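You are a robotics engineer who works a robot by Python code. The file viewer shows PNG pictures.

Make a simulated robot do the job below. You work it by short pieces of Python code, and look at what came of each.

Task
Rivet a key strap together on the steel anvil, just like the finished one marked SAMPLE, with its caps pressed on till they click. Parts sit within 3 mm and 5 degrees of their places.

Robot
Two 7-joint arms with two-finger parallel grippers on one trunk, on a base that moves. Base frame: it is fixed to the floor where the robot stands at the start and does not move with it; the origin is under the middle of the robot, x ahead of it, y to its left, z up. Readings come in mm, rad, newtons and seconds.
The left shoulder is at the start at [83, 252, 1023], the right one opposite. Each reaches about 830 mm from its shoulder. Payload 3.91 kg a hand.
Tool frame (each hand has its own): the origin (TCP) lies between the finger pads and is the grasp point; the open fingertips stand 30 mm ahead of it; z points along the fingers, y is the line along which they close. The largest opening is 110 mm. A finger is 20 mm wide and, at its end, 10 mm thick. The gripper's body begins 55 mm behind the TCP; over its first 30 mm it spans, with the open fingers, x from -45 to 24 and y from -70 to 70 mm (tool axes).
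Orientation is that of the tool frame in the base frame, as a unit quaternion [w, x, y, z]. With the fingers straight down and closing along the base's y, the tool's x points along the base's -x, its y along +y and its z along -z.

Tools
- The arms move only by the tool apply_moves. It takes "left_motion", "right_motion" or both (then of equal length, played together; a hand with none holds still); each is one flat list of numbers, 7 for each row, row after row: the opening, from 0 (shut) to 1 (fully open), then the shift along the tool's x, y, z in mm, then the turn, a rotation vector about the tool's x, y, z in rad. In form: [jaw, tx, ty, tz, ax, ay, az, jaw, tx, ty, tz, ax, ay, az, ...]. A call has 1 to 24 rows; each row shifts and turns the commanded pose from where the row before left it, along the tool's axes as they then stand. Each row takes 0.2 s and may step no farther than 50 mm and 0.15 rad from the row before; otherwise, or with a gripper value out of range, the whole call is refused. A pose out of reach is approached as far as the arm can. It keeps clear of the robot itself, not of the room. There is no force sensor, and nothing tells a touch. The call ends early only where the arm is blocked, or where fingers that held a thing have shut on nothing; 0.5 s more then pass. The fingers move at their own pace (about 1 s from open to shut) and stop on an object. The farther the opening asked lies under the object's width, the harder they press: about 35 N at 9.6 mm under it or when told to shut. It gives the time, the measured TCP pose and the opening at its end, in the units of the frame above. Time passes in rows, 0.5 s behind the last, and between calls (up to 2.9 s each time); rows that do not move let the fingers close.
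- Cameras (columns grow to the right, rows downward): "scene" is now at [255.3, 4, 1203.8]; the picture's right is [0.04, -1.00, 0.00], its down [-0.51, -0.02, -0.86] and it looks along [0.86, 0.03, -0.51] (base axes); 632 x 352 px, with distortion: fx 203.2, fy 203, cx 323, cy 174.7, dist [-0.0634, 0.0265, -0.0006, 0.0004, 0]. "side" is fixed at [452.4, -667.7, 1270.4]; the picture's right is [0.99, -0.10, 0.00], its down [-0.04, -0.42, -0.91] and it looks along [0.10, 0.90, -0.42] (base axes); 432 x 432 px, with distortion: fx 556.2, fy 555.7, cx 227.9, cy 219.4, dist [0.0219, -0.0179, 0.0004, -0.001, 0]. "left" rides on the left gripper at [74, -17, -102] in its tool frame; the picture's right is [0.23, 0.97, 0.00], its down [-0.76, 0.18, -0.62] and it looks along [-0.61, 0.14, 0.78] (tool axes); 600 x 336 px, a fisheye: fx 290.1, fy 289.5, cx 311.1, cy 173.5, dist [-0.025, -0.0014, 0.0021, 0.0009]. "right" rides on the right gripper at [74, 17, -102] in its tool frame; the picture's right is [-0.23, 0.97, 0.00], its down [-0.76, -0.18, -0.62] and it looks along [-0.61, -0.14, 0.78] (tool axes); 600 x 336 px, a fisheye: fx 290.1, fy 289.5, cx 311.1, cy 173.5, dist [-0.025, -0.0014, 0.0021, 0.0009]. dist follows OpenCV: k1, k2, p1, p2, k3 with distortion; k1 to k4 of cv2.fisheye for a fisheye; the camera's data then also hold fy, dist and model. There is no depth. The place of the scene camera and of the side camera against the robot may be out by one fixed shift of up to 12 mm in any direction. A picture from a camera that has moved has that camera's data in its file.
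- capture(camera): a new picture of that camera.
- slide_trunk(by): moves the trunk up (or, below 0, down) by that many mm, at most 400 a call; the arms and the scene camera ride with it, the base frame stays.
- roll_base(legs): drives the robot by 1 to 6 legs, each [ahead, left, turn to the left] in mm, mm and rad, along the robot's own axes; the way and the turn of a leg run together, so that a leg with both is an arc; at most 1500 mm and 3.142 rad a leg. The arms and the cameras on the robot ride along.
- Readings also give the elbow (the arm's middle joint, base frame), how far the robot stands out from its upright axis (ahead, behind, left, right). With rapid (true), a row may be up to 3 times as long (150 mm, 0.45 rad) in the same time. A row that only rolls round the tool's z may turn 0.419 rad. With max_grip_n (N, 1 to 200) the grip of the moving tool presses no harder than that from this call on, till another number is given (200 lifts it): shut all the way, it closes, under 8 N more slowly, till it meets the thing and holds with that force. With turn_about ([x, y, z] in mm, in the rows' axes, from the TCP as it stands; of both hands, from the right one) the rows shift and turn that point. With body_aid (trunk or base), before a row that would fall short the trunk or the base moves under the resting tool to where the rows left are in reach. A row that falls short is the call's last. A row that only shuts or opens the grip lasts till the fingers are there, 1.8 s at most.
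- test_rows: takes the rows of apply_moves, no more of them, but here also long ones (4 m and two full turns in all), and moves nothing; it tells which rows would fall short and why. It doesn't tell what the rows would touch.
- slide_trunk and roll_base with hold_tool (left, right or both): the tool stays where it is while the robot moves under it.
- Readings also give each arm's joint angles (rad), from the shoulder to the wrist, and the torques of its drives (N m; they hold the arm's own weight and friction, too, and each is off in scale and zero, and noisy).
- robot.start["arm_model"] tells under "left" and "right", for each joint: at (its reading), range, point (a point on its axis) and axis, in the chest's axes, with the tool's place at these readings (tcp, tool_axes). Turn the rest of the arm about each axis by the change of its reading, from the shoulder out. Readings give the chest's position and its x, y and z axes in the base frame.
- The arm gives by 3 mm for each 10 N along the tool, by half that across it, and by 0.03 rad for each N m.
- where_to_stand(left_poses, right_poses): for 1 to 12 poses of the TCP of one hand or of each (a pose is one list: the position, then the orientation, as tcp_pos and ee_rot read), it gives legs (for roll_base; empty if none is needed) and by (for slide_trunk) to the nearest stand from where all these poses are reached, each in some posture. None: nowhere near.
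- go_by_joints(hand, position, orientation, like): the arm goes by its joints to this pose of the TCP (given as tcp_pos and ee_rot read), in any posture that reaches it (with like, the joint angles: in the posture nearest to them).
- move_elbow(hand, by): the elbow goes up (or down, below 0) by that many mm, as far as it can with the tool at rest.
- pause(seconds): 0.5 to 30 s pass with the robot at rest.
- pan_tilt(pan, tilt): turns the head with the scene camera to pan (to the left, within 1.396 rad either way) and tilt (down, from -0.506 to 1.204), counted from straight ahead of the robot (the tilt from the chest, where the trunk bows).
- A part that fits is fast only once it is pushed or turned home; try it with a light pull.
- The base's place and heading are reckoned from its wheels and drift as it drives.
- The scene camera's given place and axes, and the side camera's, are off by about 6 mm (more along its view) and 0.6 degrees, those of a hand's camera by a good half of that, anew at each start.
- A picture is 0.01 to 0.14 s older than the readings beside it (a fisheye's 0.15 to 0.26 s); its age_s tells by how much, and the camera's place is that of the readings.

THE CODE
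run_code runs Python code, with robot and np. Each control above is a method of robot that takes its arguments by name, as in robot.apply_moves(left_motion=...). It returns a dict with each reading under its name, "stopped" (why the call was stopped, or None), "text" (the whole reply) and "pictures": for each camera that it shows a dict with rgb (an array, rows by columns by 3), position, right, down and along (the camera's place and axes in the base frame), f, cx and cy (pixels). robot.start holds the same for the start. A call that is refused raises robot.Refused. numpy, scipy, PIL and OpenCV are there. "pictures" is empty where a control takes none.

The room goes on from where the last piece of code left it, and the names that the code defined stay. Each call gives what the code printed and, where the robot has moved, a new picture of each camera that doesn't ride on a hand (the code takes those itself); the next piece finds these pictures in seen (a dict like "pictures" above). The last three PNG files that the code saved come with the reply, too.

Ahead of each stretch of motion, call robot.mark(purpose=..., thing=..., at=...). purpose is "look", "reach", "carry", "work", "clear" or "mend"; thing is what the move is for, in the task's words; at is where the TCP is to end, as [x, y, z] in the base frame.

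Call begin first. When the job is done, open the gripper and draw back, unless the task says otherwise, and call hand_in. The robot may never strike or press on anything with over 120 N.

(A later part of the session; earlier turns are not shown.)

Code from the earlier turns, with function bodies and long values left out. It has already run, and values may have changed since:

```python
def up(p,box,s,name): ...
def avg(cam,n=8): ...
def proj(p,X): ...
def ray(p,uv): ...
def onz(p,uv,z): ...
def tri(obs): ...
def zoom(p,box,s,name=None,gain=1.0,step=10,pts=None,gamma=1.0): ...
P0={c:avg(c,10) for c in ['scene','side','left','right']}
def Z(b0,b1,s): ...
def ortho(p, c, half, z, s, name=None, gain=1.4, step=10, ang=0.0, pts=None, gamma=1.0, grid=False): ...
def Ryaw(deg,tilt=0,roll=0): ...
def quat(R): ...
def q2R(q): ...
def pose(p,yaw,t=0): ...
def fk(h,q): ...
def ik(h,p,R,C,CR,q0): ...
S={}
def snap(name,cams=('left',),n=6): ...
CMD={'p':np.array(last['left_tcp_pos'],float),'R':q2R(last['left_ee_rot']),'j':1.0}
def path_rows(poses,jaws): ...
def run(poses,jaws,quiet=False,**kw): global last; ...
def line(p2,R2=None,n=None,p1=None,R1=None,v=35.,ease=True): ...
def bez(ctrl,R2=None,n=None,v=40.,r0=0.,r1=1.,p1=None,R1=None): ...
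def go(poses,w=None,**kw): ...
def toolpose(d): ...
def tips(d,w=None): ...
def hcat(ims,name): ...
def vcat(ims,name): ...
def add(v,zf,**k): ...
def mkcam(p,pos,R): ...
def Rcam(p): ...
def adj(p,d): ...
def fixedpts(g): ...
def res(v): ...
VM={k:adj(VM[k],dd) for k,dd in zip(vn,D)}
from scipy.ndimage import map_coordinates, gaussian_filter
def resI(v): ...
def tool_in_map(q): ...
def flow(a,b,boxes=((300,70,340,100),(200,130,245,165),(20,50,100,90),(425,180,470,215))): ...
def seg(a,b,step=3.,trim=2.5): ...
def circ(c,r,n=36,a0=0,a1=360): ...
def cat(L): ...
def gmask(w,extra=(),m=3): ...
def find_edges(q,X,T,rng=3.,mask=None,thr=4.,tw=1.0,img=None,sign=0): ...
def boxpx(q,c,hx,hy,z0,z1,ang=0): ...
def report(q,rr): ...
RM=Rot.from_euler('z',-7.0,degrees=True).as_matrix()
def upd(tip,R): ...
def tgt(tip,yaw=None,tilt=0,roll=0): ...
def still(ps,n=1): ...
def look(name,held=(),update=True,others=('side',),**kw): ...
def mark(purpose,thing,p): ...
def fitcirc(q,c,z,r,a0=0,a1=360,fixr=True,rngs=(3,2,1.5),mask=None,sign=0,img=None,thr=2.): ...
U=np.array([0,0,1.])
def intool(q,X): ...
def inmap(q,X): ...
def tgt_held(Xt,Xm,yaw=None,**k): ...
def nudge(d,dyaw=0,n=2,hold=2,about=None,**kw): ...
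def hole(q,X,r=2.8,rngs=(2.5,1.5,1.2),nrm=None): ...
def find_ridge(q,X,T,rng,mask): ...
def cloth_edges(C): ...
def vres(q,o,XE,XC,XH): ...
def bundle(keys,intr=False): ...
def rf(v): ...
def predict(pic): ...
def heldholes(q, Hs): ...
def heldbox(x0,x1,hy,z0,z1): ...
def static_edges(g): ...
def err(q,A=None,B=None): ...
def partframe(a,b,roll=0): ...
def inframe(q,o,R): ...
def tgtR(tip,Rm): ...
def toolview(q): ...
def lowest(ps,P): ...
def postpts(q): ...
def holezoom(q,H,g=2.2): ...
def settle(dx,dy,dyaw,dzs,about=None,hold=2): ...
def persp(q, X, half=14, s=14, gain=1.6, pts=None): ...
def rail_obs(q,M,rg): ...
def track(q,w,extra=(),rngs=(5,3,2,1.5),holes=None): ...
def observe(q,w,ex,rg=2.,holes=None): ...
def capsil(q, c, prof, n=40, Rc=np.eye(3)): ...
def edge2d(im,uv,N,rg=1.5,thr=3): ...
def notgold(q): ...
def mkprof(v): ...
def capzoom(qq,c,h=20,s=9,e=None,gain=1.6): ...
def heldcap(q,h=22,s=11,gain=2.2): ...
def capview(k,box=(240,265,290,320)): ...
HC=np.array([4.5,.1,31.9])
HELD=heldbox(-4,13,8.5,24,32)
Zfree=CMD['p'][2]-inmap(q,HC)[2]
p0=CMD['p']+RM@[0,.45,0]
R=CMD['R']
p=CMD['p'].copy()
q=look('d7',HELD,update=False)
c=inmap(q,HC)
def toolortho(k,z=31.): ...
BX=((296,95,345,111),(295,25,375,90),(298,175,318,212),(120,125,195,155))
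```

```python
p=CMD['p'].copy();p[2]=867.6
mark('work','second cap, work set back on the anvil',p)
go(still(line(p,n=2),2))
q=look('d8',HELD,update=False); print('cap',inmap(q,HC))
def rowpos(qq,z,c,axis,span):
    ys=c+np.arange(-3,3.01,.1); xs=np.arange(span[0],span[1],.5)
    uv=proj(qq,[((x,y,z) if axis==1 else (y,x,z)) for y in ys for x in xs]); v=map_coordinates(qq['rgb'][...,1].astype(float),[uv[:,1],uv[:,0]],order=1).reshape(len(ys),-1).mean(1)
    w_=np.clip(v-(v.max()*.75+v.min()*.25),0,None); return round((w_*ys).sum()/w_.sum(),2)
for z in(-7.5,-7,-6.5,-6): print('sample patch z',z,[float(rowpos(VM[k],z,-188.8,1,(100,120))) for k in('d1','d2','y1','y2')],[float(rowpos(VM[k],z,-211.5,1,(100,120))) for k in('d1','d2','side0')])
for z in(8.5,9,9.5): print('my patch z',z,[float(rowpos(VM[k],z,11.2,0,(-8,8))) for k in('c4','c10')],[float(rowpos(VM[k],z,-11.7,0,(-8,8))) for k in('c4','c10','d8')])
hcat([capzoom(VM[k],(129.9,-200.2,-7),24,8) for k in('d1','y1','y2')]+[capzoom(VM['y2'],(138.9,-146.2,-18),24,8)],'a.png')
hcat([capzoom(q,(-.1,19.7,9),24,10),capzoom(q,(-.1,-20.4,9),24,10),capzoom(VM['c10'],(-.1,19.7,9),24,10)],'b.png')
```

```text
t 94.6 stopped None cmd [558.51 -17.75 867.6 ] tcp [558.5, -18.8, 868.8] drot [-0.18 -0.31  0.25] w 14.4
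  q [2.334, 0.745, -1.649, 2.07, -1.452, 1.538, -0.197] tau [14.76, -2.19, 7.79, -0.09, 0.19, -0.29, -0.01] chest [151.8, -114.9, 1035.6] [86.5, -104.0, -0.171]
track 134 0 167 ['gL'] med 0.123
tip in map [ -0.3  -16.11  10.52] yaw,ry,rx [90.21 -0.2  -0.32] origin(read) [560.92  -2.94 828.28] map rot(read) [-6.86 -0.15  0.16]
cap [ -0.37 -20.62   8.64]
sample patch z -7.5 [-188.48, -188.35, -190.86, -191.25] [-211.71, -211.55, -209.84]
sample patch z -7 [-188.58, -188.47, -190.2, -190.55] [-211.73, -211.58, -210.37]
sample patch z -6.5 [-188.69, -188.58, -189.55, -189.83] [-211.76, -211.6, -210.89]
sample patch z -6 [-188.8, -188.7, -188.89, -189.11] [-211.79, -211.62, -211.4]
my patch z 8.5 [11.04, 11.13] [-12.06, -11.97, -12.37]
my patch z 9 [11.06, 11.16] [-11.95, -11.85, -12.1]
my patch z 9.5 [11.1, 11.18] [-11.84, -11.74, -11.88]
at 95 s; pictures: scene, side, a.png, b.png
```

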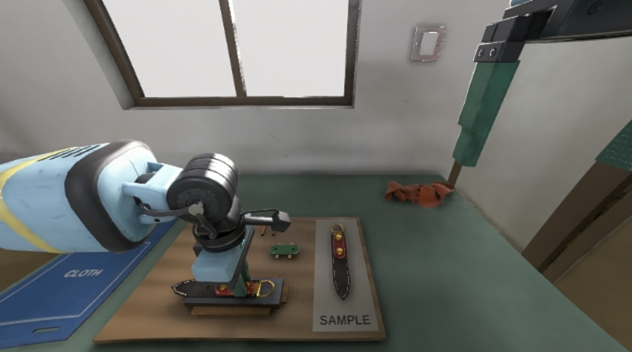

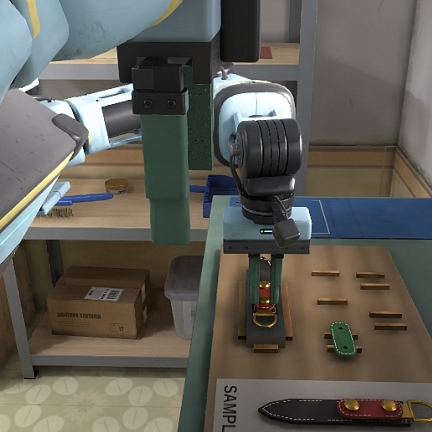

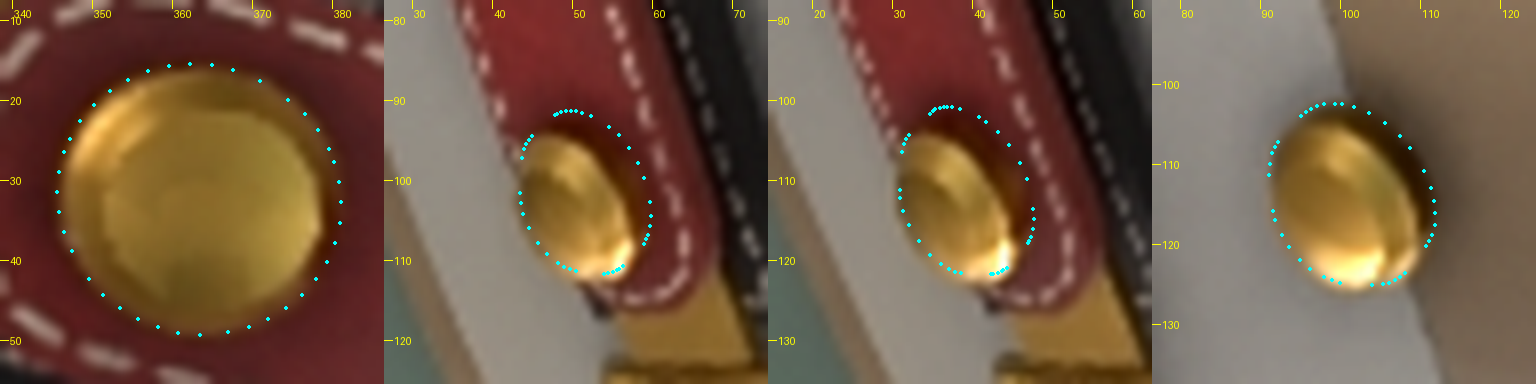

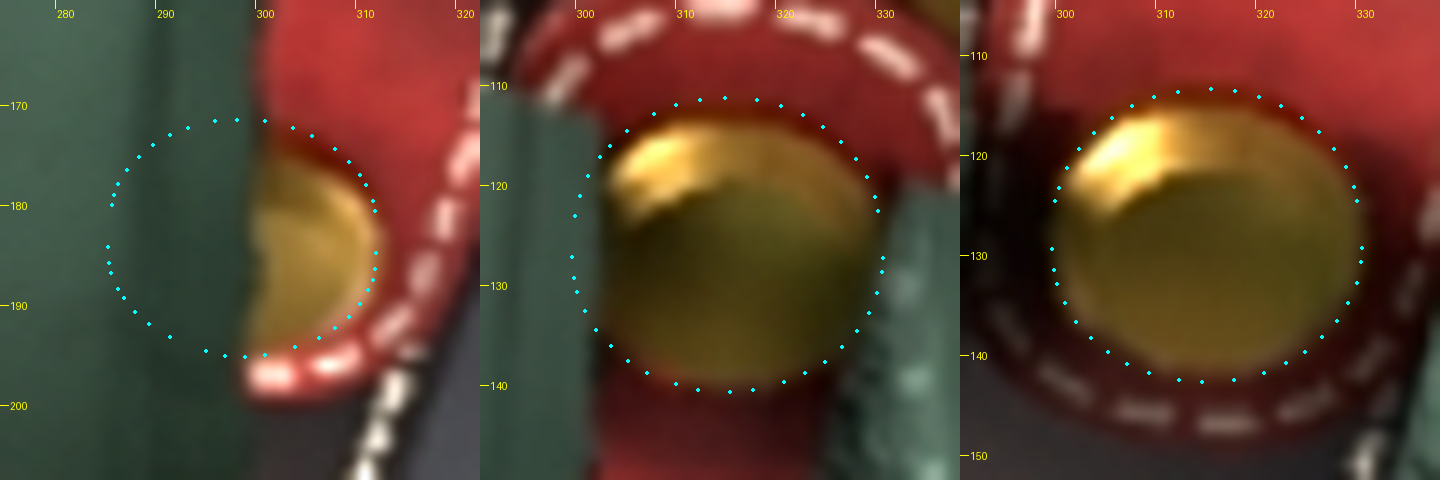

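```python
p0=CMD['p']+1.2*U;R0=CMD['R']
p=p0+RM@[0,15,120]
mark('clear','finished key strap',p)
run([(p0,R0),(p0,R0)],[0,40/110],quiet=True)
ps=line(p0+12*U,n=2,ease=False)+bez([p0+70*U,p],R0,p1=p0+12*U,n=5)
ps=still(ps,2)
run(ps,[40/110]*2+[1.]*(len(ps)-2))
q=look('end',others=('side','scene','right'))
a=ortho(q,(0,20),(30,108),8,7,step=10,gain=1.5)
b=ortho(VM['d1'],(89.9,-200.2),(30,108),-7.3,7,step=10,gain=2.,ang=np.pi/2)
vcat([a,b],'a.png')
hcat([zoom(S['end']['side'],(205,235,432,432),3.5,gain=1.5),zoom(P0['side'],(205,235,432,432),3.5,gain=1.5)],'b.png')
sd=dict(VM['side0']);sd['rgb']=S['end']['side']['rgb']
hcat([capzoom(sd,(-.1,19.7,8.7),12,14),capzoom(sd,(-.1,-20.4,8.7),12,14),zoom(S['end']['scene'],(160,260,300,325),6,gain=1.6)],'c.png')
print(flow(P0['side']['rgb'],sd['rgb'],((320,318,365,360),(255,395,430,428))))
```

```text
t 95.3 stopped None cmd [558.51 -17.75 868.8 ] tcp [558.4, -18.8, 868.8] drot [-0.18 -0.31  0.25] w 39.6
t 97.2 stopped None cmd [560.34  -2.86 988.8 ] tcp [560.1, -2.8, 991.3] drot [-0.18 -0.31  0.25] w 109.9
  q [2.557, 0.752, -1.541, 1.969, -1.199, 1.723, -0.267] tau [15.08, -3.32, 7.8, -2.22, -0.14, -0.27, -0.14] chest [152.4, -114.6, 1033.3] [86.5, -104.0, -0.171]
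track 254 0 110 [] med 0.115
tip in map [ -0.46  -1.53 131.17] yaw,ry,rx [90.22 -0.19 -0.26] origin(read) [560.9   -1.43 830.13] map rot(read) [-6.86 -0.16  0.1 ]
off [560.98  -1.4  827.63] E [-0.26 -0.19  0.12]
[ 0.06 -0.16 -0.25  0.24]
at 97 s; pictures: scene, side, a.png, b.png, c.png
```

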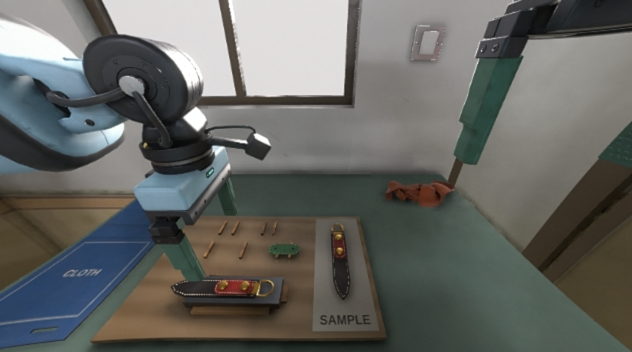

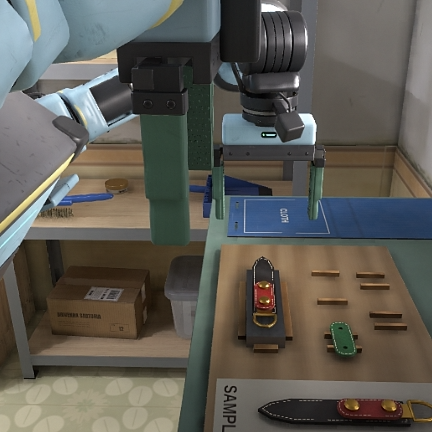

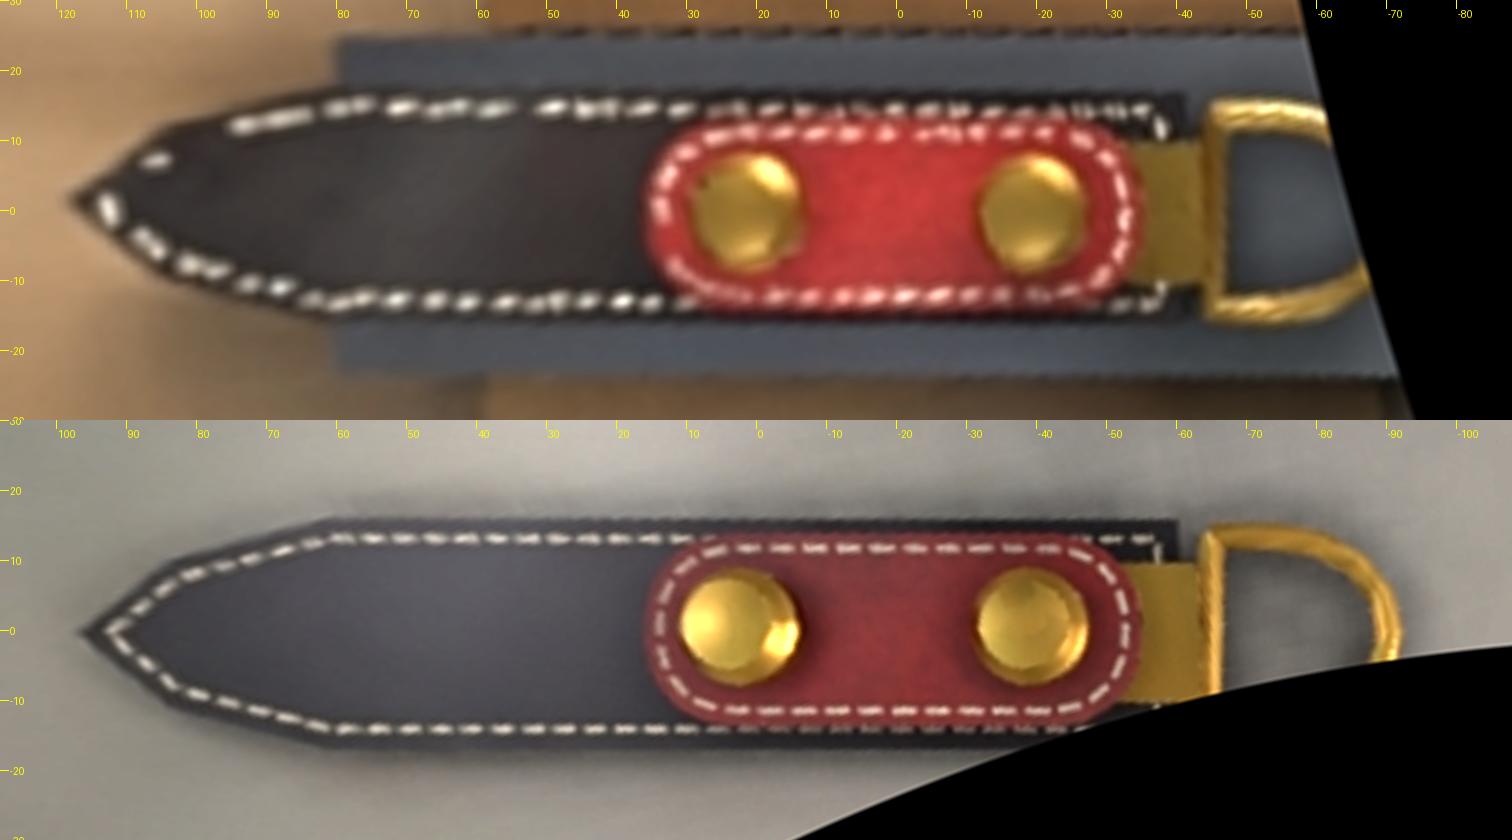

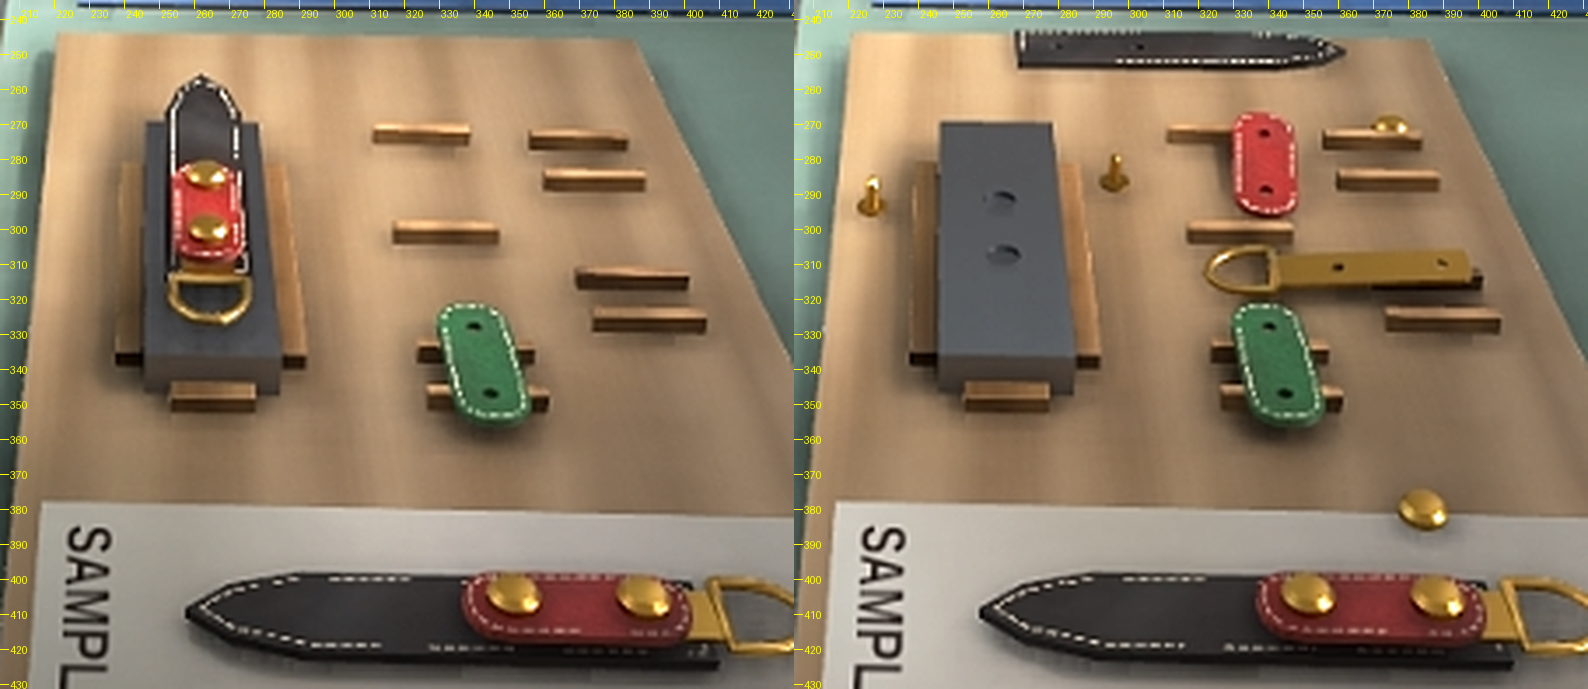

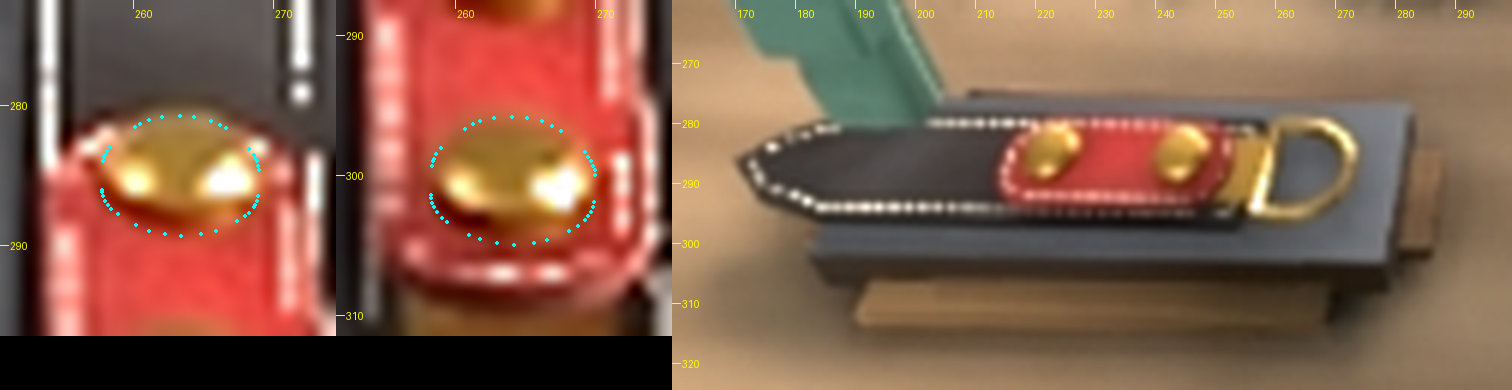

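Request:
hand_in()

```text
Handed in.
```

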